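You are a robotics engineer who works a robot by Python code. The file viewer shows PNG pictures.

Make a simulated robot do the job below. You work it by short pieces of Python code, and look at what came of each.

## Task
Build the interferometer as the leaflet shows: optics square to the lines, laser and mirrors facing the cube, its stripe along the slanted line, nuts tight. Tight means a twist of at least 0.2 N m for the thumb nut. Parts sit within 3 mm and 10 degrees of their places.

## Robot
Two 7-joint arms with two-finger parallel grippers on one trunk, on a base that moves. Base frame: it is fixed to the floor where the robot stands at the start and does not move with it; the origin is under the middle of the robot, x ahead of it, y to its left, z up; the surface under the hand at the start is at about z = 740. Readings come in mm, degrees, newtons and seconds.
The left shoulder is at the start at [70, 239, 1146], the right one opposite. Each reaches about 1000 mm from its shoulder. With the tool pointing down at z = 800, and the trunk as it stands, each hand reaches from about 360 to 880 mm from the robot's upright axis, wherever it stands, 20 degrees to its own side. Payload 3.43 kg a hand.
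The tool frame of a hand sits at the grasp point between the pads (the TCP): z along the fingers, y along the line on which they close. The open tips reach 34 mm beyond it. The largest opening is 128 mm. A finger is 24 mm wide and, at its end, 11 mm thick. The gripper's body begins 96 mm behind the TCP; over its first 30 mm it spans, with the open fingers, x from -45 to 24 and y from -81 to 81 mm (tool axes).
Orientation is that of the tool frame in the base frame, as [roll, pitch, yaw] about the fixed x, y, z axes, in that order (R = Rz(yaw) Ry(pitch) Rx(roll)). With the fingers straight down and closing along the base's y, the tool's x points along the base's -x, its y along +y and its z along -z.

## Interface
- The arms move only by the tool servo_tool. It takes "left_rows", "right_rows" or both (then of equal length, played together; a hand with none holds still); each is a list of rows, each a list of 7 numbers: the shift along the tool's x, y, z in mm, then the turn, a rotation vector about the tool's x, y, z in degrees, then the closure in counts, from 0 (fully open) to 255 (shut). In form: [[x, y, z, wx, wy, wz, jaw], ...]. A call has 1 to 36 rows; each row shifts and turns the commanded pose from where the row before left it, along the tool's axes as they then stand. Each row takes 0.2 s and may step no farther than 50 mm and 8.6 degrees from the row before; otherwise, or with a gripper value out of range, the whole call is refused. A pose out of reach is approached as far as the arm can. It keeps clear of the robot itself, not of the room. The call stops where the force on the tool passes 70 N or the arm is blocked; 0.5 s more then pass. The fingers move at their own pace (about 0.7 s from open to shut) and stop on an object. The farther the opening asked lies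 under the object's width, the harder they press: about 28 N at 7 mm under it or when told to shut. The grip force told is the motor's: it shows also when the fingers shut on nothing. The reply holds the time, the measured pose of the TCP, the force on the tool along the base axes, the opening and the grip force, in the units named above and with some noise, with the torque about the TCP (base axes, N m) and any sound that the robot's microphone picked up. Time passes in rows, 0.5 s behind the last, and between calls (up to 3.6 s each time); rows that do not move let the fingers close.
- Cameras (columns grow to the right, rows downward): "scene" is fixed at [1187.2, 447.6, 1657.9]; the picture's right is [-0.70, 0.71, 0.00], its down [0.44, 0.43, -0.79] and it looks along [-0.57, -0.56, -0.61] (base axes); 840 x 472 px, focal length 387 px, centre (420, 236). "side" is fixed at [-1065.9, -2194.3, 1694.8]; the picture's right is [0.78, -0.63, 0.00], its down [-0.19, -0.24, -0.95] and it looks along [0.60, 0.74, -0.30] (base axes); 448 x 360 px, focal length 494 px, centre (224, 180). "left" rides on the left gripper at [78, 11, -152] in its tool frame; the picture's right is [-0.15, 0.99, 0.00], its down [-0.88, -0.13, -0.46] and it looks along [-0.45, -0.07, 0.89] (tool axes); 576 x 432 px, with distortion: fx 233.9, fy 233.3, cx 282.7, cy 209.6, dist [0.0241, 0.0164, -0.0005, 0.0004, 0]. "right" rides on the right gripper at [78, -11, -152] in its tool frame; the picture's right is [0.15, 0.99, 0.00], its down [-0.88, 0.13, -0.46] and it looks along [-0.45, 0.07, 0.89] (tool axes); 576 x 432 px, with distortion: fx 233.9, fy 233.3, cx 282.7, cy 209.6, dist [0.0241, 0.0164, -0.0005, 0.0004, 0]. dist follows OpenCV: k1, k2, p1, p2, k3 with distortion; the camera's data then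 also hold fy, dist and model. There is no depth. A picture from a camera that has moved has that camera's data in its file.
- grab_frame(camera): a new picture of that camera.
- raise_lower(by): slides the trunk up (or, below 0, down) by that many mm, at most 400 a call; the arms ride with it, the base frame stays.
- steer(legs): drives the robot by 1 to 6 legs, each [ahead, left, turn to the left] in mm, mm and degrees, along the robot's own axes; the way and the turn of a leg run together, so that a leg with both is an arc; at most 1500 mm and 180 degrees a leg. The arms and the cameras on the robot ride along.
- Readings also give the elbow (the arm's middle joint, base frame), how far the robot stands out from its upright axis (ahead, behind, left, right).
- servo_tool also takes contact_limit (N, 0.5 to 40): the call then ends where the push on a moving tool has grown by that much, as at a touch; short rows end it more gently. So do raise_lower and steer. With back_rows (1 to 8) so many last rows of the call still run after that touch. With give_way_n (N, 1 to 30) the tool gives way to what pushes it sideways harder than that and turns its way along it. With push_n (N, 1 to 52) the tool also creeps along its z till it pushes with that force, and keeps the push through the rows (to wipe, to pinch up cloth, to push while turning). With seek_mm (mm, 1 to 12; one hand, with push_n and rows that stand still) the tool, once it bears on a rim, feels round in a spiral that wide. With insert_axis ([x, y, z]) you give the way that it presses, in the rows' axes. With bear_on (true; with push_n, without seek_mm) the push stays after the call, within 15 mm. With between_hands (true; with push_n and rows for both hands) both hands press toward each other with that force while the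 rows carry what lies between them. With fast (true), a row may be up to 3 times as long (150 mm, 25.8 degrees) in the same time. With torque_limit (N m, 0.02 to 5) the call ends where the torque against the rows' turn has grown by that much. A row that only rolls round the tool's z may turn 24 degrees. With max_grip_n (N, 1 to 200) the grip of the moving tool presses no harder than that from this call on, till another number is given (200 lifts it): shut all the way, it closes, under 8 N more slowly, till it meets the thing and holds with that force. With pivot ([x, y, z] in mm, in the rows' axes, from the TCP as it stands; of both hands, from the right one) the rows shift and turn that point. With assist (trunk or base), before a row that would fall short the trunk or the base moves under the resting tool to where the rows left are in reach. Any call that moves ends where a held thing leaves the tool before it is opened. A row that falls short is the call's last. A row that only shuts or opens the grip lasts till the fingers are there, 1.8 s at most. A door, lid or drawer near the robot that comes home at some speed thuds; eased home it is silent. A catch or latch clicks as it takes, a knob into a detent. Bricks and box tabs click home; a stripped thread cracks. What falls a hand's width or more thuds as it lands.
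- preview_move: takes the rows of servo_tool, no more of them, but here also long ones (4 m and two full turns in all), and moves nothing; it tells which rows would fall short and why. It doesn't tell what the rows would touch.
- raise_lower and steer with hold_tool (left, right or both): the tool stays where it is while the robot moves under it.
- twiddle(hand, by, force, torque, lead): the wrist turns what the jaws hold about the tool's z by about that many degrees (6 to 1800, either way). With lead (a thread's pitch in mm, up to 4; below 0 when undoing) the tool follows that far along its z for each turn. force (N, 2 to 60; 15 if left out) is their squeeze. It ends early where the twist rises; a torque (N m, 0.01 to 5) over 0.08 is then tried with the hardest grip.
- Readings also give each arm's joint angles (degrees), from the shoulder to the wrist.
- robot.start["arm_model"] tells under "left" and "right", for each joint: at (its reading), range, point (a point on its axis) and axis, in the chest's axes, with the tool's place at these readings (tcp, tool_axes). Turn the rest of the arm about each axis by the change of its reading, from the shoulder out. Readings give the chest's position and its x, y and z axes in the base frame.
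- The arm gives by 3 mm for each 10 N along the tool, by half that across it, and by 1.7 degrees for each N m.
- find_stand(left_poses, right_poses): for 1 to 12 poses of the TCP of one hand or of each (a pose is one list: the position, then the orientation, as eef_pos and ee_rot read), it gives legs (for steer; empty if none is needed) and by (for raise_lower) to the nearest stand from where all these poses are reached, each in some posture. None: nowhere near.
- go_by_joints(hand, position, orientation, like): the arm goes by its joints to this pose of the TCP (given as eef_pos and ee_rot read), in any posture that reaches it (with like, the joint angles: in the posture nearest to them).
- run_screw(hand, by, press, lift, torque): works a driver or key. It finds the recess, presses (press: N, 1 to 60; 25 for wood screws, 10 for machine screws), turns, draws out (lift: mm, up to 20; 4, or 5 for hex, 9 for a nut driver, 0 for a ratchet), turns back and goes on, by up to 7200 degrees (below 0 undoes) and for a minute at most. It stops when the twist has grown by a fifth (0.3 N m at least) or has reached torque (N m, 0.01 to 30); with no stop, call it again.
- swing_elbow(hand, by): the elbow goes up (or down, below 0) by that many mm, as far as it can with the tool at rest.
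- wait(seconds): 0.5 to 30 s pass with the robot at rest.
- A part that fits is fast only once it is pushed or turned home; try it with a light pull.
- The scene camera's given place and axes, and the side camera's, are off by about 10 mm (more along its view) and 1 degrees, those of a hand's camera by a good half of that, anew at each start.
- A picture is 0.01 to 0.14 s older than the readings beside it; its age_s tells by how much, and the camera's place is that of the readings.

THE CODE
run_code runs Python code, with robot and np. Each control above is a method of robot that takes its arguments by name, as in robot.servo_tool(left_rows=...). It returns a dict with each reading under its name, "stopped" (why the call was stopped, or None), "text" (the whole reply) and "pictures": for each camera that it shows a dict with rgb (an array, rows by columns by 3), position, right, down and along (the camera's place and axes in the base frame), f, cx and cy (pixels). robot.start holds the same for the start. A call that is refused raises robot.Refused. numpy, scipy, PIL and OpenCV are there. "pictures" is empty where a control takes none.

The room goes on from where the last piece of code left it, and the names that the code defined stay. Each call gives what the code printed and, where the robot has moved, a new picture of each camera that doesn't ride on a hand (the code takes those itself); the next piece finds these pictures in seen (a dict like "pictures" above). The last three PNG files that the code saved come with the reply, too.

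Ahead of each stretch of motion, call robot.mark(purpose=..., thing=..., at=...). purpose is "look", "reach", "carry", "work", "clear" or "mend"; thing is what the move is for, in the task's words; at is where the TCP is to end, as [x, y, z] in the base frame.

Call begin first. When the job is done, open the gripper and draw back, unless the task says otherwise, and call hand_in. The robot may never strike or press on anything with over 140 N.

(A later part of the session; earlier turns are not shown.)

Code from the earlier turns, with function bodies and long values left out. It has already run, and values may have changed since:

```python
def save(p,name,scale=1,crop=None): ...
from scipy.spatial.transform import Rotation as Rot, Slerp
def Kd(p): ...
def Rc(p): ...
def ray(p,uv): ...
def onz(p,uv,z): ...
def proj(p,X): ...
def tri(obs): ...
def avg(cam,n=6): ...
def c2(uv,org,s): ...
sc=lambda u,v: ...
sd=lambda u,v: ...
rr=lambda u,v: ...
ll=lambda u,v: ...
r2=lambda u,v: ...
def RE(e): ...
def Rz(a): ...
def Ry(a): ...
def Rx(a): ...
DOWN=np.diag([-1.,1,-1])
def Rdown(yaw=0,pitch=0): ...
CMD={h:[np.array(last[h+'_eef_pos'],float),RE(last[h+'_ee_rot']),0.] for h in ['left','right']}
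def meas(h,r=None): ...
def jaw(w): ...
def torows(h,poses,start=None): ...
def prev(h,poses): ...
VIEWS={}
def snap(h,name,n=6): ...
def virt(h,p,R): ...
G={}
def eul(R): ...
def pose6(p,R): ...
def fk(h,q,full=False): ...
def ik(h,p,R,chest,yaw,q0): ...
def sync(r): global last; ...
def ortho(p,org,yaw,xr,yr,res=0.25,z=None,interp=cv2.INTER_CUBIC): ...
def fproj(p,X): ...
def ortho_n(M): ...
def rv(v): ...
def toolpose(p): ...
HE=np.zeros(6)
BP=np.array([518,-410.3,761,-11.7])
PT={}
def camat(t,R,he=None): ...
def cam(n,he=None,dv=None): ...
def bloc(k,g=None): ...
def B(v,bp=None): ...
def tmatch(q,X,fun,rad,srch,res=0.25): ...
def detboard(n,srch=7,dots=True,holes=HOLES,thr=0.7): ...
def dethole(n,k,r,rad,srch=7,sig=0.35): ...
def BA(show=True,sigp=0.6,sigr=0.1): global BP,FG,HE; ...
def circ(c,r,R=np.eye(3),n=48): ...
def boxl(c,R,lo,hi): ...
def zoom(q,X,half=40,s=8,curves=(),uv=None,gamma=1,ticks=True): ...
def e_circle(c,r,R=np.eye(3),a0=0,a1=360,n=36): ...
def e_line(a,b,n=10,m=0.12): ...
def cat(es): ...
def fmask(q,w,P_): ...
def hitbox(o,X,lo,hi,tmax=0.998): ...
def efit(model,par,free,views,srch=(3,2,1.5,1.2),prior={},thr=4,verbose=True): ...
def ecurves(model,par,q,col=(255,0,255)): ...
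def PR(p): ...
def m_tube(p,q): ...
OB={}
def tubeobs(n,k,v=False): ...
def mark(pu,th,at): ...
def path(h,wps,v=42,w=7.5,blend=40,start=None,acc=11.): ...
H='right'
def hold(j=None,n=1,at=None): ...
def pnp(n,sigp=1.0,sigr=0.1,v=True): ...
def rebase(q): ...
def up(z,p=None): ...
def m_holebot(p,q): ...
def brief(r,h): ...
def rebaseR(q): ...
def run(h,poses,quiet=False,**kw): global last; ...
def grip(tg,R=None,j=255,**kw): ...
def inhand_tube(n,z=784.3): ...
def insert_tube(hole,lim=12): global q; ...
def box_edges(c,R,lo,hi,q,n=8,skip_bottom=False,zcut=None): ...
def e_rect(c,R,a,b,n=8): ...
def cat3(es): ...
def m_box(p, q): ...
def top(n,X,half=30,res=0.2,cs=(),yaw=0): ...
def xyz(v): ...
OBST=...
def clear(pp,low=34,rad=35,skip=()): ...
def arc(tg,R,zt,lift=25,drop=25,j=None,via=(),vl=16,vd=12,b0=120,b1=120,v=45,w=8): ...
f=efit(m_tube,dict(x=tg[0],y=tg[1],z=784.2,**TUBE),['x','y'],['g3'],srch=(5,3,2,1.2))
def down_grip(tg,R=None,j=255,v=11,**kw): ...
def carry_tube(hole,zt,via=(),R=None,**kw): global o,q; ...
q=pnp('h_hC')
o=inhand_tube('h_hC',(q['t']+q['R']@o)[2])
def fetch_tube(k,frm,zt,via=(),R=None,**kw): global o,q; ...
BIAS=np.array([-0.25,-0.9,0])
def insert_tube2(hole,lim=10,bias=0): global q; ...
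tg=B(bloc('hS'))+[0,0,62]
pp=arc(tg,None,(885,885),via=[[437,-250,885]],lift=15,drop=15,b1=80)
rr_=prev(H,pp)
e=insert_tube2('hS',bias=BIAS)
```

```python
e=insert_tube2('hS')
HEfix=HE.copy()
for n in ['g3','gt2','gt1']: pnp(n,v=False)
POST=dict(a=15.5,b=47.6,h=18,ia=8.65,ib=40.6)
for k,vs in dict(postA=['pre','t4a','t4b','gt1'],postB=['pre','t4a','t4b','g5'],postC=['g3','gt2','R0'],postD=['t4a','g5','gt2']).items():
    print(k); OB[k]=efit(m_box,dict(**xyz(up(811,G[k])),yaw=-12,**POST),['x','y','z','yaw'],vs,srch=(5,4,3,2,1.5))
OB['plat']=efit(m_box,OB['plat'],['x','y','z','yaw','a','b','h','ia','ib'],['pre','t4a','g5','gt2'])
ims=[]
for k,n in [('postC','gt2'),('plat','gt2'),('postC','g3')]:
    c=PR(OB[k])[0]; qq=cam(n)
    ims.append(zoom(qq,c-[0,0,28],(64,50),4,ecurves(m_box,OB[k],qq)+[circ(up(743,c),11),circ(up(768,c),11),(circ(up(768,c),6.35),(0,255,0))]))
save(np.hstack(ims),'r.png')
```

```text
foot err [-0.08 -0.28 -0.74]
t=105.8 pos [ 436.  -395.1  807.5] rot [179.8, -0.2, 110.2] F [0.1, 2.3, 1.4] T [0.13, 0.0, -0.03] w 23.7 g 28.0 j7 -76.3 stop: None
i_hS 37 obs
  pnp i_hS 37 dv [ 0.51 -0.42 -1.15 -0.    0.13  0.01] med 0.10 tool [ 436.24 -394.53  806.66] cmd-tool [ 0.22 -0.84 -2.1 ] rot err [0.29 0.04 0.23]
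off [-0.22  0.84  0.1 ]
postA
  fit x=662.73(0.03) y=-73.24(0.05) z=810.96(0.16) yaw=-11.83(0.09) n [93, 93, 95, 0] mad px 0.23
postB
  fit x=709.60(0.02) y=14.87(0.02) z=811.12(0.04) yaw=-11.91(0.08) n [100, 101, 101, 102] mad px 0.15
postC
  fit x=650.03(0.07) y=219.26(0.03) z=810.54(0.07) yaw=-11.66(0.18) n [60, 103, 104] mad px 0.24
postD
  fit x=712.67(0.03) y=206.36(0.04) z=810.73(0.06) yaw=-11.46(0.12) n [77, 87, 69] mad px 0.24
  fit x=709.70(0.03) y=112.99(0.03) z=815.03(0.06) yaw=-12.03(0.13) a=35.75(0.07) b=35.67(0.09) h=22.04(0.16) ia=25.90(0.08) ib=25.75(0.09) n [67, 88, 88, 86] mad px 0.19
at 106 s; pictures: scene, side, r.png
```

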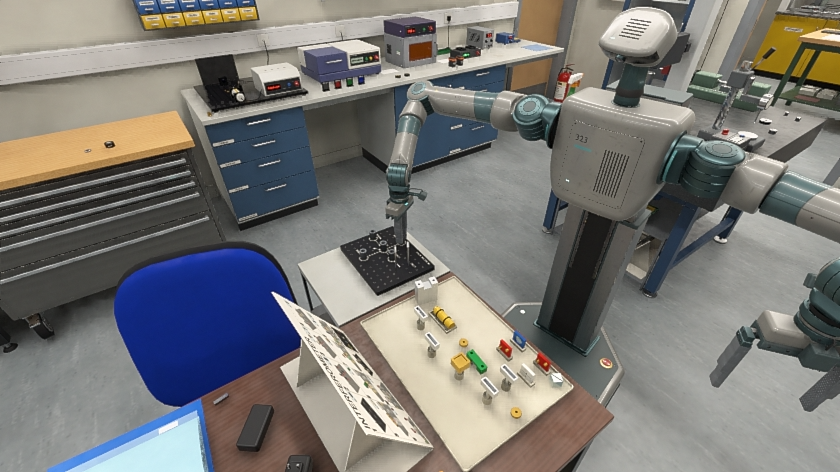

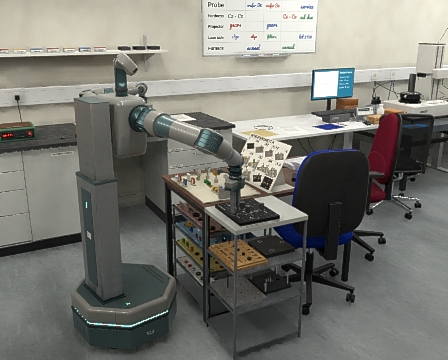

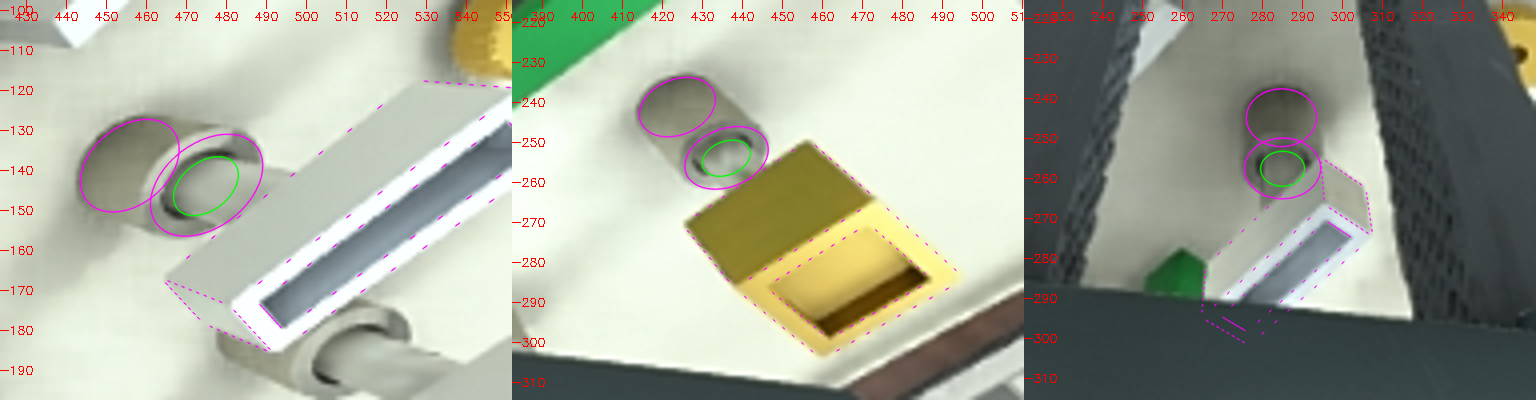

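```python
def m_post(p,q):
    c,R=PR(p); es=[m_box(p,q)]; o=R.T@(q['position']-c); r_=p['r']; d=np.hypot(*o[:2]); a=np.degrees(np.arctan2(o[1],o[0])); b=np.degrees(np.arccos(min(0.99,r_/d)))
    t_=c-R[:,2]*p['h']; bot=t_-R[:,2]*p['L']; rod=[e_circle(bot,r_,R,a-b,a+b,16)] if not p.get('notip') else []
    for s in (-1,1):
        v=R@np.array([np.cos(np.radians(a+s*b)),np.sin(np.radians(a+s*b)),0])*r_; rod.append(e_line(t_+v,bot+v,12,0.05))
    P_,T=cat(rod); ok=~hitbox(o,(P_-c)@R,[-p['a']/2-.7,-p['b']/2-.7,-p['h']-.5],[p['a']/2+.7,p['b']/2+.7,0])
    return cat3(es+[(P_,T,ok)])
def intool(q,f):
    c,R=PR(f); return q['R'].T@(c-q['t']),q['R'].T@R
def fromtool(q,ih,f):
    c=q['t']+q['R']@ih[0]; R=q['R']@ih[1]; z=R[:,2]; ax=np.cross([0,0,1],z); t=np.degrees(ax); Y=rv(t).T@R
    return dict(f,**xyz(c),rx=t[0],ry=t[1],yaw=np.degrees(np.arctan2(Y[1,0],Y[0,0])))
def pih(ih): print('  in tool',ih[0],'rot',np.degrees(Rot.from_matrix(DOWN@ih[1]).as_rotvec()))
def release(thing,w,dz=1.5):
    rebase(q); CMD[H][0][2]-=dz
    mark('clear',thing,CMD[H][0]+[0,0,25]); return run(H,hold(jaw(w)),quiet=True)
def view2(q,X,model=None,f=None,extra=[],half=(48,50),s=6,gamma=1):
    save(np.hstack([zoom(q,None,(200,150),2,uv=(288,150),ticks=False),zoom(q,X,half,s,(ecurves(model,f,q) if model else [])+extra,gamma=gamma)]),'r.png')
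def go_hover(k,thing,zg,zt,yaw=None,via=(),j=None,hv=24,model=None,lift=22,mc=5,**kw):
    global q,f
    c=PR(OB[k])[0]; tg=up(zg+hv,c); yaw=OB[k]['yaw'] if yaw is None else yaw
    pp=arc(tg,Rdown(yaw),zt,lift=lift,drop=10,via=via,j=j,**kw); assert clear(pp,34,45,skip=SKIP)>mc
    mark('reach',thing,up(zg,tg)); r=run(H,pp)
    n='g'+k; snap(H,n); q=cam(n)
    f=efit(model or m_box,OB[k],['x','y','z','yaw'],[n],srch=(5,3,2,1.2),prior=dict(z=0.5)); pih(intool(q,f)); print('  cmd-tool',CMD[H][0]-q['t'],'rot err',np.degrees(Rot.from_matrix(q['R']@CMD[H][1].T).as_rotvec()))
SKIP=[]
CMD[H][1]=rv([-0.06,0.06,0.2])@CMD[H][1]
release('post holder',44)
go_hover('postA','slotted post',831,(955,935),j=jaw(66),b0=70,via=[[540,-248,955]]); OBST['hS']=(B(bloc('hS')),13,793)
view2(q,PR(f)[0]-[0,0,20],m_box,f)
```

```text
18 rows; clearances [(10.0, 'postA'), (17.8, 'hC'), (30.2, 'postB'), (31.3, 'block')]
t=110.6 pos [662.6 -71.3 855.4] rot [179.6, 0.0, 168.3] F [0.8, -1.0, 0.3] T [0.02, -0.02, -0.03] w 65.8 g 0.1 j7 -108.9 stop: None
  fit x=664.11(0.21) y=-74.38(0.07) z=811.61(0.50) yaw=-11.52(0.31) n [83] mad px 0.19
  in tool [ 0.23 -2.12 44.38] rot [-0.26  0.11  0.04]
  cmd-tool [-1.9  -0.71 -1.  ] rot err [ 0.24 -0.16  0.26]
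at 111 s; pictures: scene, side, r.png
```

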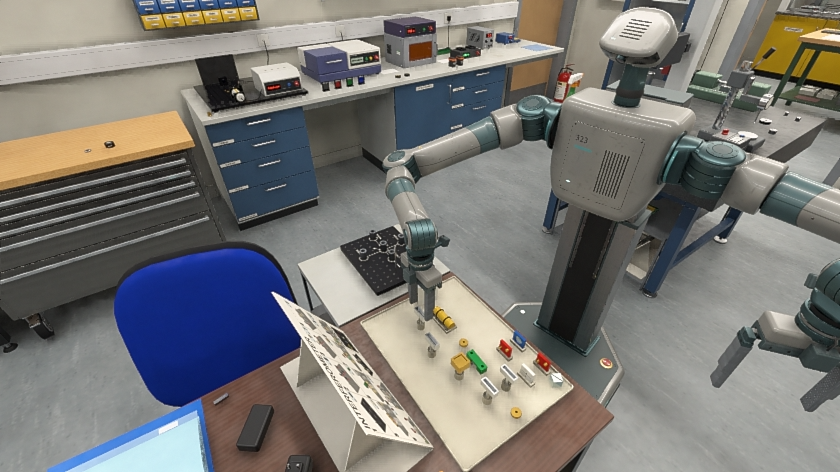

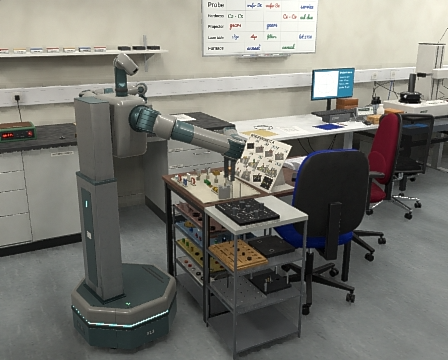

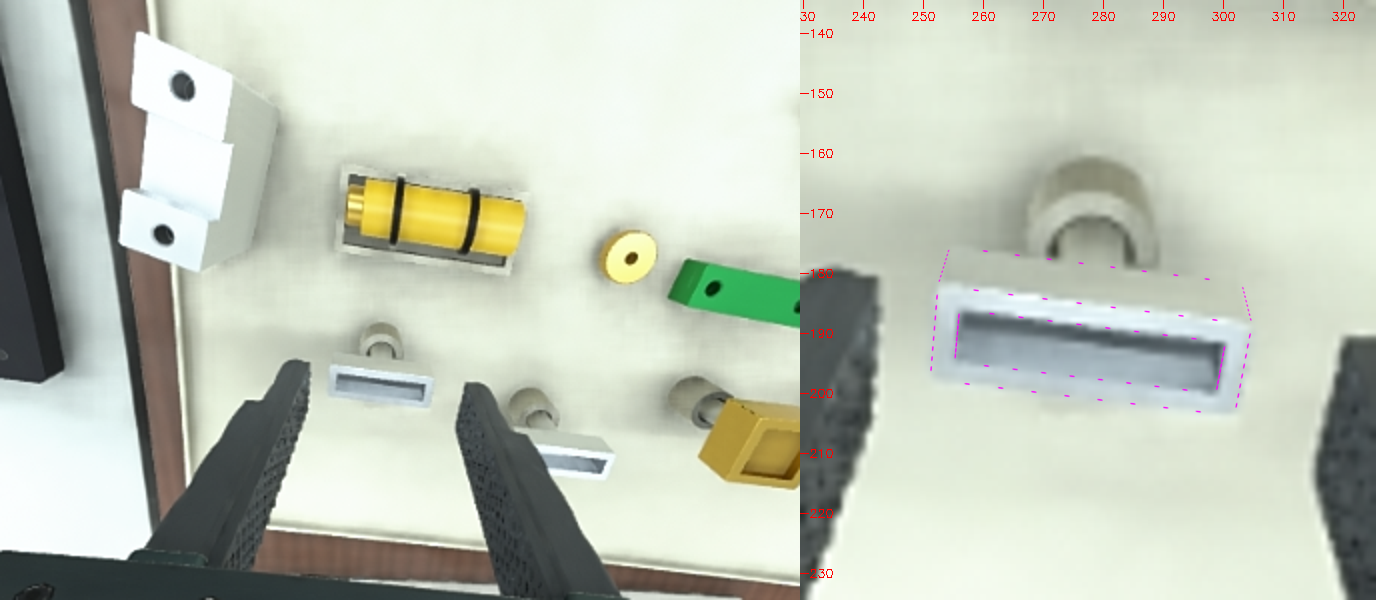

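```python
def fixR(q,g=0.6): CMD[H][1]=rv(g*np.degrees(Rot.from_matrix(q['R']@CMD[H][1].T).as_rotvec()))@CMD[H][1]
def take(k,thing,dz,model=None,yaw=None,off=(0,0,0),wr=(45,50),**kw):
    global q,f,ih
    rebase(q); fixR(q); yaw=f['yaw'] if yaw is None else yaw
    tg=PR(f)[0]+[0,0.4,dz]+np.array(off); mark('reach',thing,tg); r=down_grip(tg,Rdown(yaw),v=9,**kw)
    n='g'+k+'c'; snap(H,n); q=cam(n)
    f=efit(model or m_box,f,['x','y','z','yaw'],[n],srch=(4,3,2,1.2),prior=dict(z=0.6)); ih=intool(q,f); pih(ih); print('  cmd-tool',CMD[H][0]-q['t'])
    assert wr[0]<r['right_grip_width']<wr[1]
    OBST.pop(k,None)
def carry(n,thing,place,yaw,hv,zt,low,rad,via=(),lift=32,drop=12,mc=3,skip=(),**kw):
    """place: where the part's origin is to end"""
    global q
    R=Rdown(yaw); tg=np.array(place)+[0,0,hv]-R@ih[0]
    pp=arc(tg,R,zt,via=via,lift=lift,drop=drop,**kw); assert clear(pp,low,rad,skip)>mc
    mark('carry',thing,tg-[0,0,hv]); r=run(H,pp)
    snap(H,n); detboard(n,5,holes=[]); q=pnp(n)
take('postA','slotted post',20)
f.update(r=6.1,L=50)
carry('pM1','slotted post',B(bloc('hM1'))+[0,0,64],BP[3],46,(930,915),88,12,via=[[660,-280,925]],b1=60,vl=12)
f=efit(m_post,fromtool(q,ih,f),['x','y','z','yaw','rx','r','L'],['pM1'],prior=dict(z=0.5)); pih(intool(q,f))
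view2(q,PR(f)[0]-[0,0,40],m_post,f,half=(38,37),s=8,gamma=0.7)
```

```text
t=112.9 pos [660.3 -74.3 833.1] rot [179.8, 0.2, 168.4] F [1.8, 2.5, 1.3] T [0.11, -0.11, 0.02] w 47.7 g 28.7 j7 -109.4 stop: None
  fit x=661.97(0.27) y=-74.37(0.17) z=811.82(0.57) yaw=-12.38(0.29) n [48] mad px 0.18
  in tool [-0.61  0.96 20.95] rot [-0.31  0.29 -0.76]
  cmd-tool [ 3.06  1.29 -1.15]
17 rows; clearances [(8.8, 'hM1'), (22.6, 'laser'), (46.1, 'block'), (57.1, 'hC')]
t=116.7 pos [ 586.5 -430.3  888.4] rot [-179.7, 0.0, 167.8] F [0.4, -0.3, -0.8] T [0.0, 0.02, -0.01] w 47.7 g 28.4 j7 -147.3 stop: None
pM1 47 obs
  pnp pM1 47 dv [-0.26  0.01 -0.39 -0.01 -0.    0.01] med 0.10 tool [ 586.46 -430.25  888.16] cmd-tool [3.38 2.09 1.63] rot err [-0.3  -0.02  0.02]
  fit x=587.12(0.23) y=-429.56(0.15) z=867.40(0.50) yaw=-12.66(0.29) rx=0.05(0.17) r=6.03(0.12) L=48.28(0.68) n [76] mad px 0.16
  in tool [-0.47  0.91 20.75] rot [ 0.27  0.42 -0.58]
Traceback (most recent call last):
  File "code37", line 22, in <module>
    view2(q,PR(f)[0]-[0,0,40],m_post,f,half=(38,37),s=8,gamma=0.7)
    ~~~~~^^^^^^^^^^^^^^^^^^^^^^^^^^^^^^^^^^^^^^^^^^^^^^^^^^^^^^^^^
  File "code36", line 19, in view2
    save(np.hstack([zoom(q,None,(200,150),2,uv=(288,150),ticks=False),zoom(q,X,half,s,(ecurves(model,f,q) if model else [])+extra,gamma=gamma)]),'r.png')
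         ~~~~~~~~~^^^^^^^^^^^^^^^^^^^^^^^^^^^^^^^^^^^^^^^^^^^^^^^^^^^^^^^^^^^^^^^^^^^^^^^^^^^^^^^^^^^^^^^^^^^^^^^^^^^^^^^^^^^^^^^^^^^^^^^^^^^^^^
ValueError: all the input array dimensions except for the concatenation axis must match exactly, but along dimension 0, the array at index 0 has size 600 and the array at index 1 has size 592
at 117 s; pictures: scene, side
```

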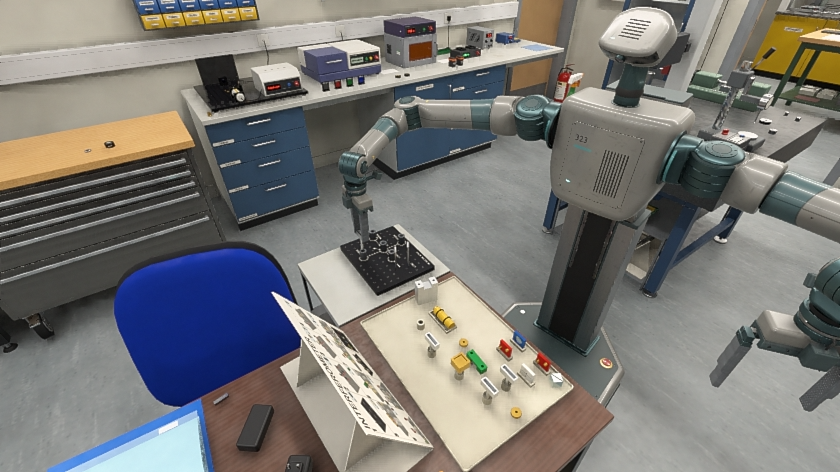

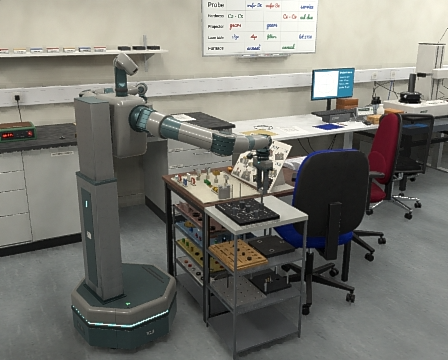

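```python
def hs(ims):
    h=max(i.shape[0] for i in ims); return np.hstack([np.pad(i,((0,h-i.shape[0]),(0,0),(0,0))) for i in ims])
def view2(q,X,model=None,f=None,extra=[],half=(48,50),s=6,gamma=1):
    save(hs([zoom(q,None,(200,150),2,uv=(288,150),ticks=False),zoom(q,X,half,s,(ecurves(model,f,q) if model else [])+extra,gamma=gamma)]),'r.png')
ht=B(bloc('hM1'))+[0,0,34]
save(hs([zoom(q,PR(f)[0]-[0,0,40],(36,36),10,gamma=0.7),zoom(q,PR(f)[0]-[0,0,40],(36,36),10,ecurves(m_post,f,q)+[(circ(ht,12.4),(0,255,0)),(circ(ht,7.25),(0,255,0))],gamma=0.7)]),'r.png')
```

```text
at 117 s; pictures: r.png
```

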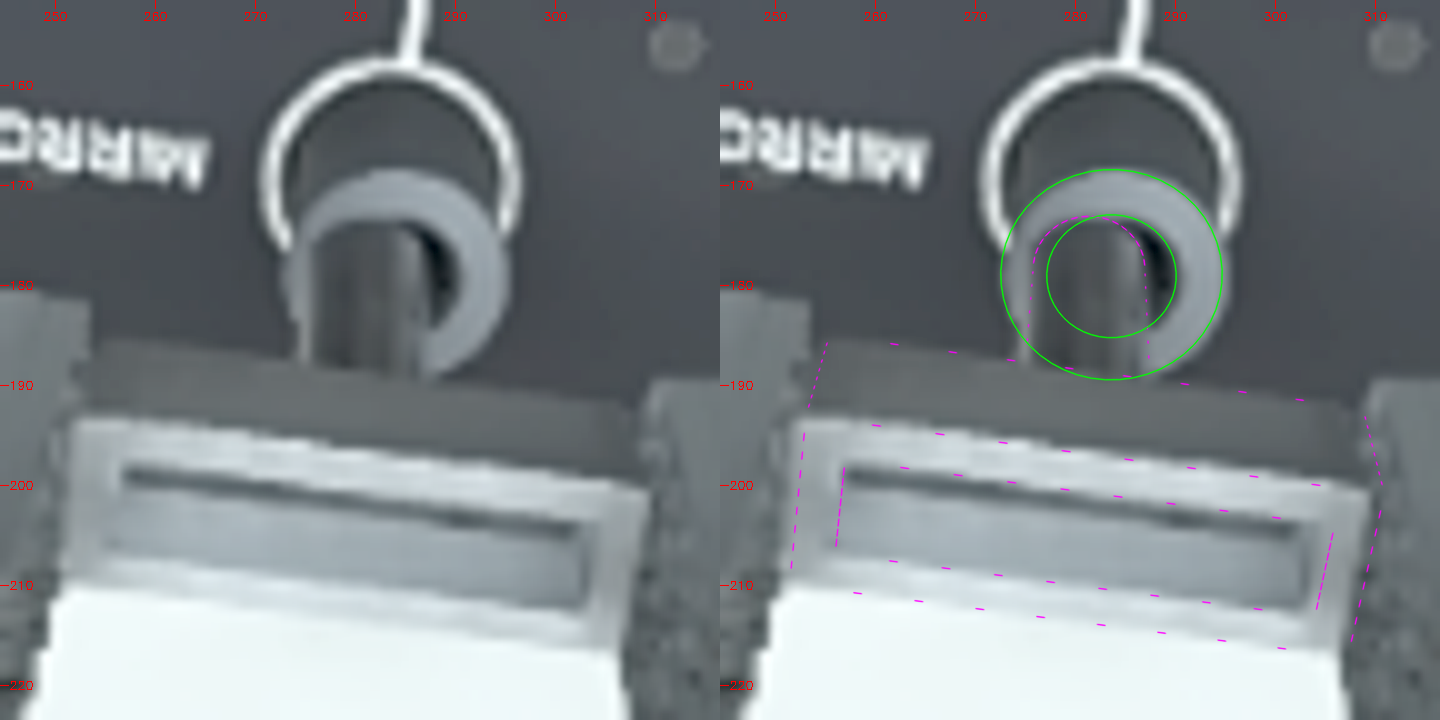

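```python
def handcam(n):
    q=camat(np.zeros(3),DOWN); q['rgb']=VIEWS[n]['rgb']; return q
def fit_in_hand(n,model,f,ih,free,prior,center=True,**kw):
    qh=handcam(n); g=fromtool(qh,ih,f)
    if center: g.update(y=0.1,rx=0,yaw=90*round(g['yaw']/90))
    g=efit(model,g,free,[(qh,VIEWS[n]['w'])],prior=prior,**kw); return g,intool(qh,g)
def occl(fp,q,P_,m=0.8):
    c,R=PR(fp); o=R.T@(q['position']-c); X=(P_-c)@R
    h=hitbox(o,X,[-fp['a']/2-m,-fp['b']/2-m,-fp['h']-m],[fp['a']/2+m,fp['b']/2+m,m])
    if 'L' in fp:
        for z in np.linspace(-fp['h'],-fp['h']-51,30):
            Y=o+(X-o)*((z-o[2])/(X[:,2]-o[2]))[:,None]; h|=(np.hypot(Y[:,0],Y[:,1])<fp['r']+1.3)&(X[:,2]<z)
    return h
def fit_mouth(n,hole,fp):
    def m(p,q):
        c,R=PR(p); P_,T=cat([e_circle(c,p['ro'],n=60),e_circle(c,7.2,n=24)]); return P_,T,~occl(fp,q,P_)
    t=efit(m,dict(**xyz(B(bloc(hole))+[0,0,34]),ro=12.45),['x','y'],[n],srch=(1.5,1.2),prior=dict(x=0.5,y=0.5)); print('  mouth off',PR(t)[0]-B(bloc(hole))); return PR(t)[0]
def post_err(n,hole,refit=True):
    global f,ih
    q=cam(n)
    if refit:
        g,ih=fit_in_hand(n,m_post,f,ih,['x','y','rx','L'],dict(y=0.15,rx=0.3),srch=(2,1.5,1.2)); pih(ih)
    f=fromtool(q,ih,f); c,R=PR(f); tip=c-R[:,2]*(f['h']+50); m=fit_mouth(n,hole,f); print('  tip-mouth',tip-m,'tilt',round(f['rx'],2),round(f['ry'],2),'yaw',round(f['yaw']-BP[3],2)); return tip-m
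e=post_err('pM1','hM1')
def nudge(d,n,R=None,v=4):
    global q
    rebase(q); pp=path(H,[(q['t']+d,R,None,v)]); r=run(H,pp,quiet=True)
    snap(H,n); detboard(n,4,holes=[]); q=pnp(n); print('  F',r['right_ft_force'])
nudge(-e+[0,0,2.0]+[-0.2,-0.7,0],'pM1b'); e=post_err('pM1b','hM1')
save(zoom(q,PR(f)[0]-[0,0,40],(36,36),8,ecurves(m_post,f,q),gamma=0.7),'r.png')
```

```text
fit x=0.55(0.06) y=0.98(0.13) rx=0.23(0.15) L=48.82(0.52) n [77] mad px 0.20
  in tool [-0.55  0.98 20.95] rot [0.23 0.29 0.  ]
  fit x=590.90(0.08) y=-426.84(0.07) n [51] mad px 0.07
  mouth off [ 0.26  0.5  34.  ]
  tip-mouth [-3.95 -2.7   6.37] tilt -0.02 0.22 yaw 0.02
pM1b 47 obs
  pnp pM1b 47 dv [-0.34 -0.1  -0.89 -0.06  0.08  0.03] med 0.09 tool [ 589.99 -428.01  885.37] cmd-tool [ 0.22 -0.23 -1.58] rot err [-0.29 -0.09  0.02]
  F [-0.3, -0.4, -0.6]
  fit x=0.55(0.06) y=0.19(0.16) rx=-0.04(0.15) L=53.47(0.73) n [76] mad px 0.22
  in tool [-0.55  0.19 20.95] rot [-0.04  0.29  0.  ]
  fit x=590.82(0.08) y=-426.95(0.07) n [55] mad px 0.08
  mouth off [ 0.18  0.39 34.  ]
  tip-mouth [-0.46 -1.41  3.59] tilt -0.26 0.2 yaw 0.02
at 118 s; pictures: scene, side, r.png
```

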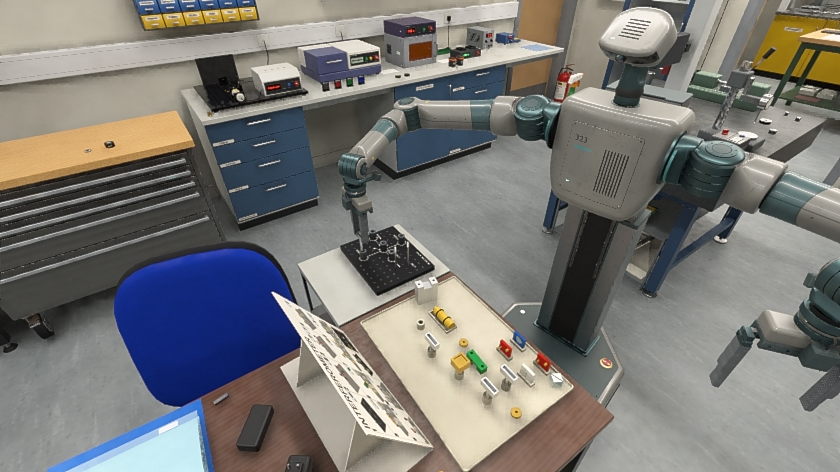

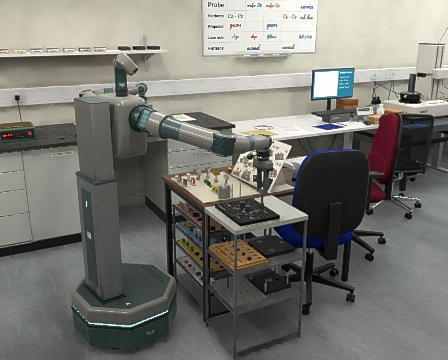

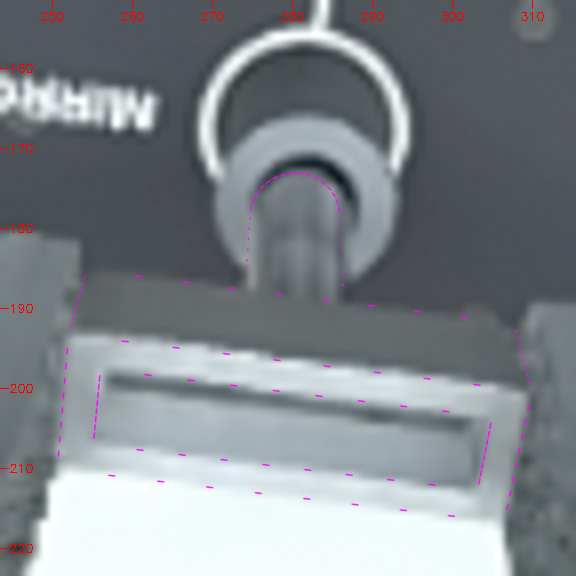

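```python
def post_err(n,hole,refit=True):
    global f,ih
    q=cam(n)
    if refit:
        g,ih=fit_in_hand(n,m_box,f,ih,['x'],{},srch=(2,1.5,1.2)); pih(ih)
    f=fromtool(q,ih,f); c,R=PR(f); tip=c-R[:,2]*(f['h']+50); m=fit_mouth(n,hole,f); print('  tip-mouth',tip-m,'tilt',round(f['rx'],2),round(f['ry'],2),'yaw',round(f['yaw']-BP[3],2)); return tip-m
def insert(e,depth,n,lim=8,entry=4,v1=2,v2=5,bias=0,over=0,pre=1.5):
    """e: error of the leading end to the mouth; slow through the mouth, then on to depth"""
    global q
    rebase(q); m=q['t']-e+bias; pp=[]; st=None
    if e[2]>-2.5:
        pp=path(H,[(m+[0,0,max(min(e[2],pre),0.3)],None,None,4)]); pp+=hold(at=pp[-1]); st=pp[-1]
        pp+=path(H,[(m-[0,0,entry],None,None,v1),(m-[0,0,depth],None,None,v2)],start=st,blend=0)
    else: pp=path(H,[(m-[0,0,depth],None,None,v2)])
    r=run(H,pp,contact_limit=lim)
    snap(H,n); detboard(n,4,holes=[]); q=pnp(n); d=q['t']-(m-bias); print('  now at',d); return d,r
e=post_err('pM1b','hM1')
d,r=insert(e,44,'pM1c')
save(zoom(q,ht+[0,0,20],(45,36),6),'r.png')
```

```text
fit x=0.55(0.06) n [45] mad px 0.20
  in tool [-0.55  0.1  20.95] rot [0.   0.29 0.  ]
  fit x=590.82(0.08) y=-426.95(0.07) n [55] mad px 0.08
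  mouth off [ 0.18  0.39 34.  ]
  tip-mouth [-0.46 -1.45  3.59] tilt -0.23 0.19 yaw 0.02
t=121.2 pos [ 590.9 -427.5  845.4] rot [-179.9, -0.2, 167.9] F [-2.8, -1.2, 0.1] T [-0.08, 0.15, -0.02] w 47.7 g 28.4 j7 -147.6 stop: stopped in row 14 (right hand): the force on the tool changed by as much as was asked; the comm
pM1c 46 obs
  pnp pM1c 46 dv [-1.48  0.   -0.85 -0.01  0.06 -0.03] med 0.10 tool [ 590.45 -427.11  845.13] cmd-tool [ 0.45 -0.39  0.27] rot err [-0.11  0.08  0.06]
  now at [  0.    -0.55 -36.65]
at 121 s; pictures: scene, side, r.png
```

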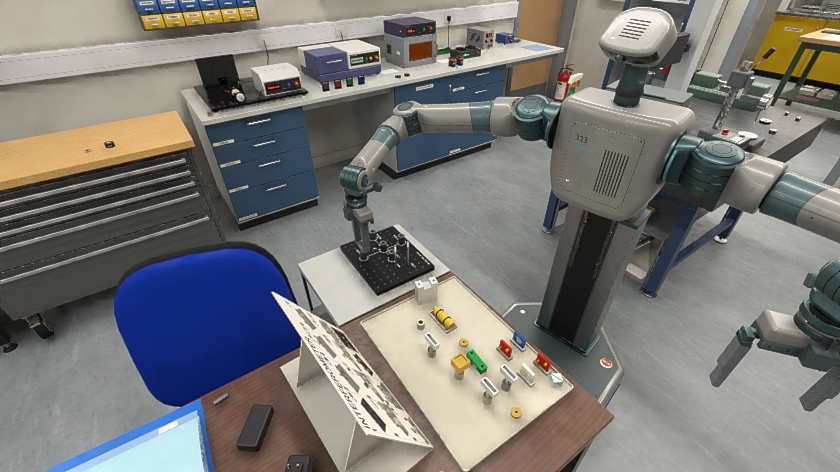

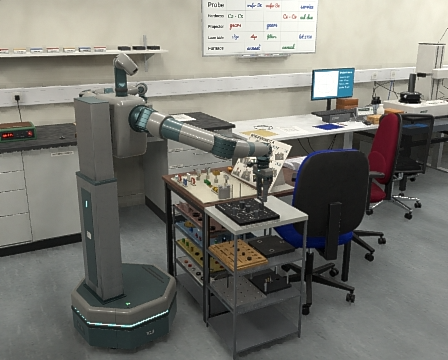

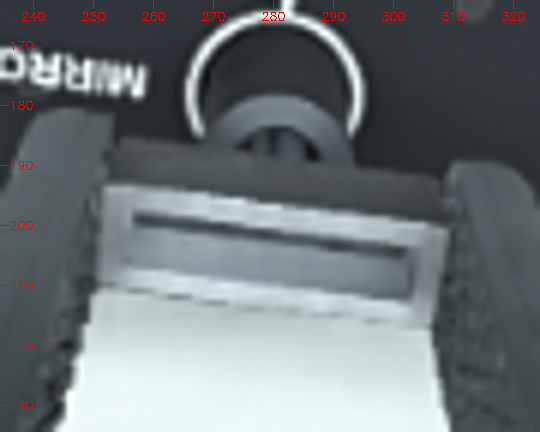

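```python
release('slotted post',64,0.5)
SKIP=['hM1']
go_hover('postB','slotted post',831,(900,890),via=[[655,-280,900]],lift=18,b0=70)
OBST['hM1']=(B(bloc('hM1')),25,825)
take('postB','slotted post',20); f.update(r=6.1,L=50); ih[0][1]=0.1
carry('pM2','slotted post',B(bloc('hM2'))+[0,0,65.5],BP[3]-90,36.5+6,(935,930),88,12,via=[[625,-320,945]],b1=60,vl=12)
e=post_err('pM2','hM2')
view2(q,PR(f)[0]-[0,0,40],m_post,f,half=(38,37),s=8,gamma=0.7)
```

```text
17 rows; clearances [(10.0, 'postB'), (27.5, 'plat'), (29.6, 'hC'), (31.6, 'stud2')]
t=125.7 pos [710.5  16.6 854.5] rot [179.8, 0.1, 167.9] F [-0.2, -1.0, 1.1] T [0.03, -0.01, -0.02] w 63.7 g 0.1 j7 -108.3 stop: None
  fit x=710.10(0.17) y=15.26(0.06) z=810.68(0.41) yaw=-12.19(0.33) n [82] mad px 0.17
  in tool [ 1.58 -2.94 43.45] rot [-0.17  0.08 -0.16]
  cmd-tool [-2.57 -2.82  0.86] rot err [ 0.15 -0.11 -0.13]
t=127.7 pos [709.3  15.1 831.9] rot [-179.9, -0.1, 167.9] F [-0.6, -0.3, 0.6] T [-0.03, 0.0, -0.03] w 47.7 g 28.0 j7 -108.9 stop: None
  fit x=710.88(0.53) y=15.76(0.24) z=811.81(1.21) yaw=-12.17(0.28) n [48] mad px 0.18
  in tool [ 0.07  0.09 21.37] rot [ 0.03 -0.01 -0.02]
  cmd-tool [-0.83 -0.01 -2.51]
21 rows; clearances [(7.2, 'hM2'), (24.0, 'hM1'), (42.9, 'stud2'), (54.2, 'hC')]
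t=132.6 pos [ 489.7 -491.4  890. ] rot [179.9, 0.0, 77.7] F [-0.2, 0.3, -1.3] T [-0.01, 0.0, 0.01] w 47.7 g 27.7 j7 -63.9 stop: None
pM2 28 obs
  pnp pM2 28 dv [ 0.59  0.57 -0.27  0.01  0.03 -0.09] med 0.07 tool [ 491.22 -491.4   889.72] cmd-tool [ 1.95  1.09 -1.51] rot err [-0.06 -0.08 -0.08]
  fit x=-0.12(0.06) n [48] mad px 0.20
  in tool [ 0.12  0.1  21.37] rot [ 0.   -0.01  0.  ]
  fit x=493.42(0.07) y=-490.47(0.07) n [59] mad px 0.07
  mouth off [ 0.14 -0.2  34.  ]
  tip-mouth [-1.95 -0.95  7.51] tilt -0.07 -0.08 yaw -90.08
at 133 s; pictures: scene, side, r.png
```

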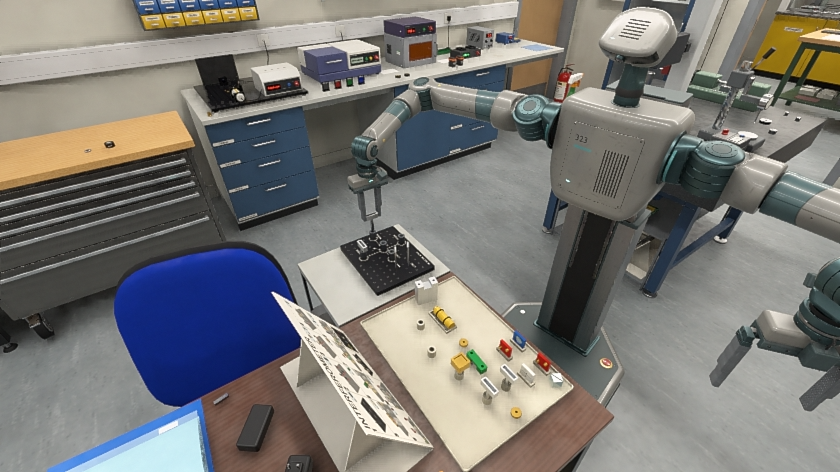

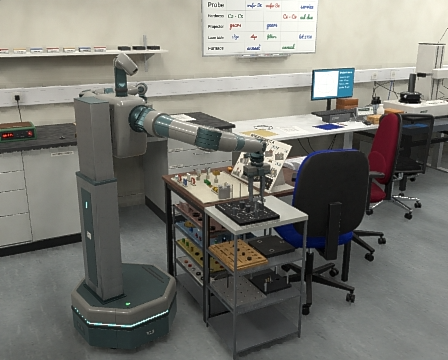

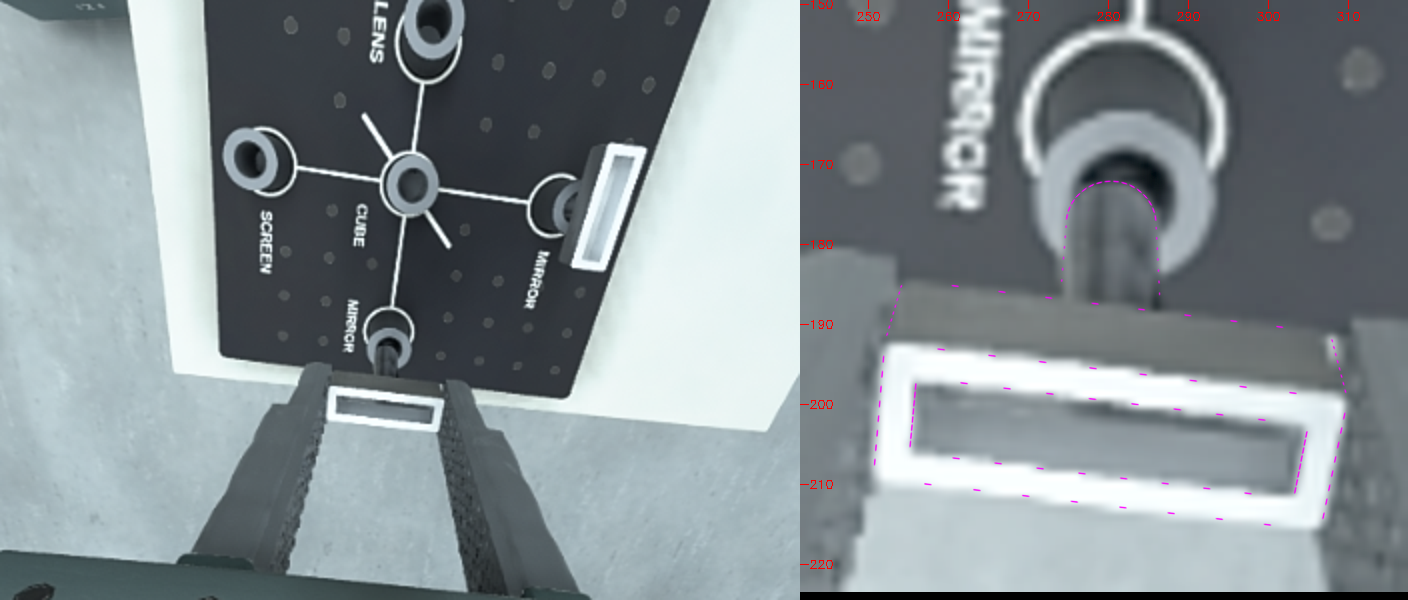

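```python
d,r=insert(e,40,'pM2c',bias=np.array([0,-0.4,0]))
PL={}
PL['hM1']=efit(m_box,dict(**xyz(B(bloc('hM1'))+[0,0,65.5]),yaw=BP[3],**POST),['x','y','z','yaw'],['pM2','pM2c']); print(PR(PL['hM1'])[0]-B(bloc('hM1')))
```

```text
t=135.8 pos [ 493.3 -490.4  845.5] rot [179.9, -0.1, 77.6] F [0.0, 0.5, 5.7] T [0.09, 0.04, 0.01] w 47.7 g 27.9 j7 -64.1 stop: None
pM2c 24 obs
  pnp pM2c 24 dv [ 0.35  0.09 -0.84  0.01  0.02 -0.03] med 0.10 tool [ 493.45 -491.21  844.8 ] cmd-tool [-0.28  0.35 -2.6 ] rot err [ 0.18 -0.08 -0.09]
  now at [  0.28  -0.75 -37.4 ]
  fit x=591.06(0.10) y=-426.54(0.03) z=824.17(0.21) yaw=-12.03(0.17) n [87, 85] mad px 0.19
[ 0.41  0.81 65.34]
at 136 s; pictures: scene, side
```

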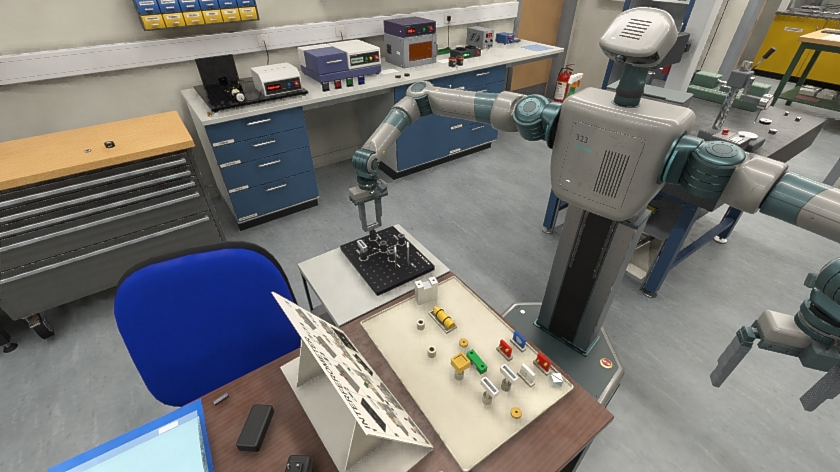

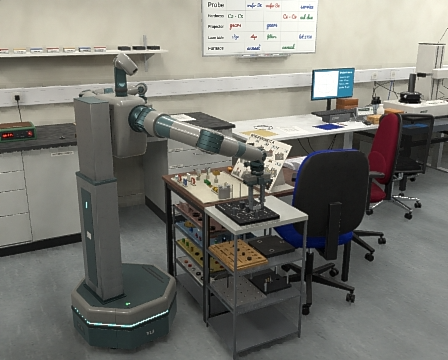

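```python
release('slotted post',62,2)
SKIP=['hM2']
go_hover('plat','cube table',833,(905,900),yaw=OB['plat']['yaw']-90,via=[[660,-330,905]],lift=18,b0=50,j=jaw(54))
OBST['hM2']=(B(bloc('hM2')),25,825)
f['yaw']-=90
take('plat','cube table',18,wr=(34,37)); f.update(r=6.1,L=50); ih[0][1]=0.1
carry('pC','cube table',B(bloc('hC'))+[0,0,69],BP[3]-90,37+6,(950,985),91,12,via=[[580,-240,990]],b1=70,vl=12)
e=post_err('pC','hC')
view2(q,PR(f)[0]-[0,0,40],m_post,f,half=(38,37),s=8,gamma=0.7)
```

```text
22 rows; clearances [(8.0, 'plat'), (24.8, 'postD'), (29.4, 'hC'), (36.8, 'stud2')]
t=141.8 pos [709.6 112.9 857.7] rot [-180.0, -0.1, 77.7] F [1.1, -0.2, 0.1] T [-0.01, 0.03, -0.02] w 54.7 g 0.1 j7 -14.8 stop: None
  fit x=708.85(0.06) y=113.17(0.17) z=814.70(0.39) yaw=-11.81(0.28) n [85] mad px 0.18
  in tool [-0.44 -0.96 42.78] rot [ 0.01 -0.03 90.4 ]
  cmd-tool [-0.19 -0.4  -0.48] rot err [ 0.02  0.03 -0.17]
t=143.9 pos [708.9 111.8 832.8] rot [180.0, 0.4, 78.3] F [0.7, 0.3, -0.8] T [0.05, 0.04, 0.01] w 35.9 g 28.1 j7 -16.1 stop: None
  fit x=710.50(0.08) y=113.77(0.17) z=814.65(0.37) yaw=-100.98(0.29) n [68] mad px 0.20
  in tool [ 1.2   0.09 16.51] rot [-0.04  0.26  0.7 ]
  cmd-tool [-1.32  0.88  1.53]
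23 rows; clearances [(3.3, 'hC'), (16.6, 'stud2'), (34.2, 'stud1'), (36.4, 'hL')]
t=149.8 pos [ 509.1 -412.5  886.2] rot [-179.9, 0.2, 77.8] F [0.4, 0.4, -2.7] T [-0.03, 0.02, -0.01] w 35.9 g 27.9 j7 -50.7 stop: None
pC 35 obs
  pnp pC 35 dv [ 0.18 -0.33 -0.03 -0.03  0.05 -0.02] med 0.11 tool [ 509.37 -412.22  886.49] cmd-tool [0.73 0.9  0.86] rot err [-0.26  0.07 -0.07]
  fit x=-1.29(0.05) n [70] mad px 0.21
  in tool [ 1.29  0.1  16.51] rot [0.   0.26 0.  ]
  fit x=510.80(0.09) y=-410.03(0.08) n [41] mad px 0.08
  mouth off [ 0.34  0.13 34.  ]
  tip-mouth [-1.09 -1.03  5.09] tilt -0.0 0.01 yaw -90.07
at 150 s; pictures: scene, side, r.png
```

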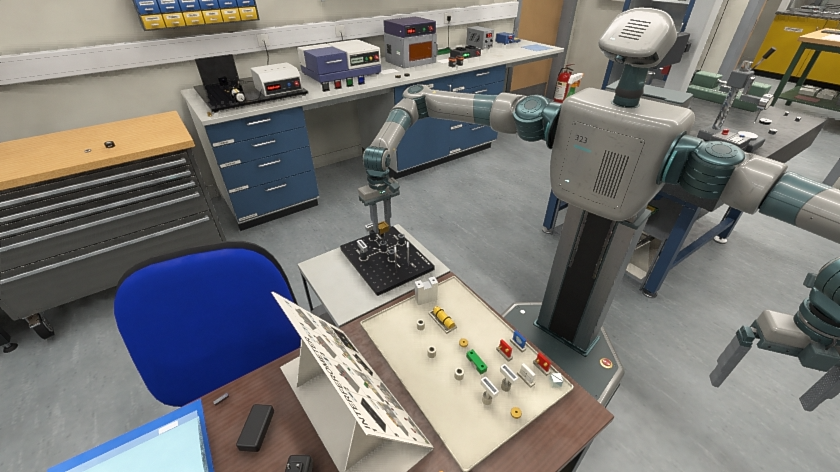

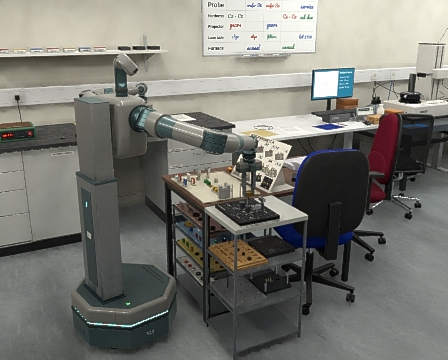

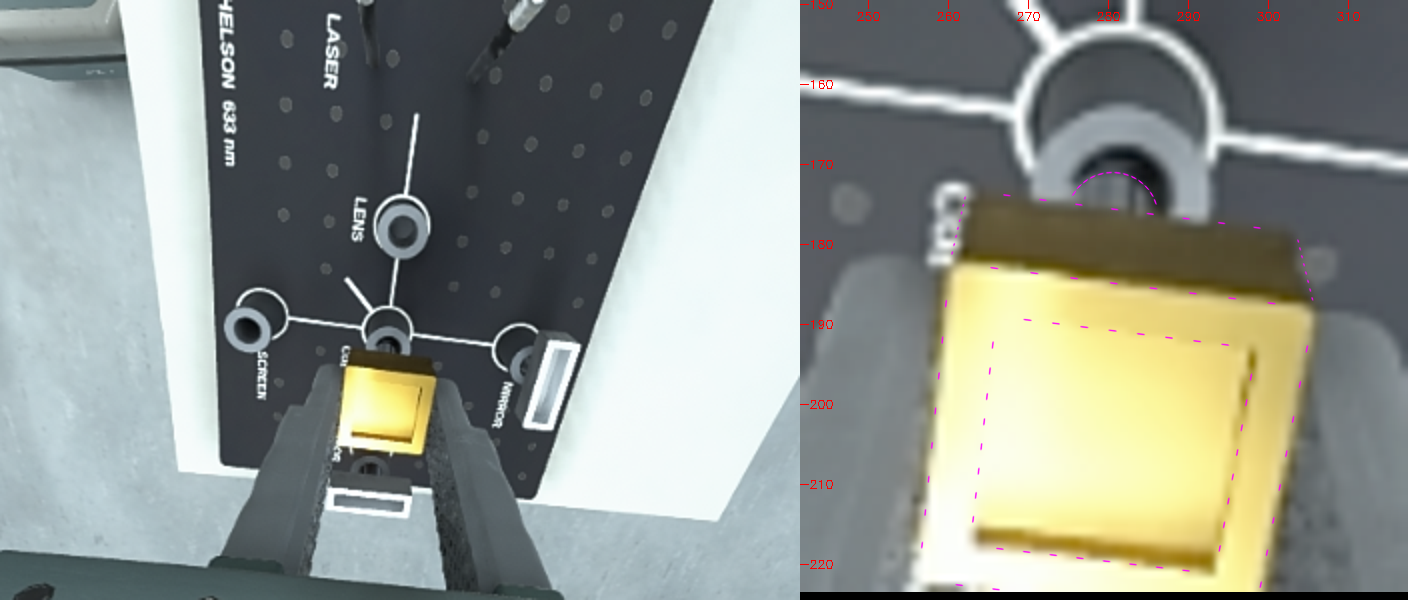

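```python
d,r=insert(e,39.5,'pCc',bias=np.array([-0.2,-0.1,0]))
assert d[2]<-35.5
release('cube table',54,1.5)
SKIP=['hC']
go_hover('postD','slotted post',831,(925,900),via=[[665,-300,925]],lift=20,b0=50,j=jaw(64))
OBST['hC']=(B(bloc('hC')),25,829)
take('postD','slotted post',20); f.update(r=6.1,L=50); ih[0][1]=0.1
carry('pL','slotted post',B(bloc('hL'))+[0,0,65],BP[3]-90,37+6,(950,1000),88,12,via=[[570,-210,1000]],b1=45,vl=12)
e=post_err('pL','hL')
view2(q,PR(f)[0]-[0,0,40],m_post,f,half=(38,37),s=8,gamma=0.7)
```

```text
t=153.0 pos [ 510.9 -411.1  844. ] rot [-179.6, 0.3, 77.7] F [-1.3, 0.6, 0.5] T [-0.02, 0.16, 0.01] w 35.9 g 27.7 j7 -50.5 stop: None
pCc 30 obs
  pnp pCc 30 dv [ 0.18 -0.88 -0.54 -0.01  0.03 -0.03] med 0.10 tool [ 512.3  -411.11  844.43] cmd-tool [-2.03 -0.18 -2.53] rot err [-0.26  0.32 -0.04]
  now at [  1.83   0.08 -36.97]
23 rows; clearances [(10.0, 'hM1'), (10.0, 'postC'), (10.0, 'postD'), (11.4, 'hM2')]
t=160.3 pos [712.4 205.9 857.2] rot [-179.9, 0.1, 168.6] F [0.4, 0.2, 0.3] T [0.01, 0.04, -0.01] w 63.9 g 0.1 j7 -102.7 stop: None
  fit x=711.85(0.17) y=205.63(0.06) z=810.23(0.41) yaw=-12.25(0.31) n [87] mad px 0.18
  in tool [ 0.93  0.1  45.98] rot [ 0.07  0.17 -0.89]
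  cmd-tool [ 0.04  0.92 -1.21] rot err [-0.11 -0.15  0.1 ]
t=162.4 pos [710.7 207.5 830. ] rot [-179.6, -0.1, 167.5] F [1.1, 1.1, 0.3] T [0.01, -0.02, 0.01] w 47.7 g 27.7 j7 -102.3 stop: None
  fit x=711.53(0.49) y=207.04(0.21) z=813.09(1.10) yaw=-11.82(0.28) n [48] mad px 0.16
  in tool [ 0.12  0.07 15.8 ] rot [ 0.35 -0.03  0.63]
  cmd-tool [ 0.19 -1.    1.34]
24 rows; clearances [(1.6, 'hL'), (23.0, 'hC'), (24.3, 'postC'), (31.9, 'stud2')]
Traceback (most recent call last):
  File "code44", line 9, in <module>
    carry('pL','slotted post',B(bloc('hL'))+[0,0,65],BP[3]-90,37+6,(950,1000),88,12,via=[[570,-210,1000]],b1=45,vl=12)
    ~~~~~^^^^^^^^^^^^^^^^^^^^^^^^^^^^^^^^^^^^^^^^^^^^^^^^^^^^^^^^^^^^^^^^^^^^^^^^^^^^^^^^^^^^^^^^^^^^^^^^^^^^^^^^^^^^^
  File "code37", line 15, in carry
    pp=arc(tg,R,zt,via=via,lift=lift,drop=drop,**kw); assert clear(pp,low,rad,skip)>mc
                                                             ^^^^^^^^^^^^^^^^^^^^^^^^^
AssertionError
at 162 s; pictures: scene, side
```

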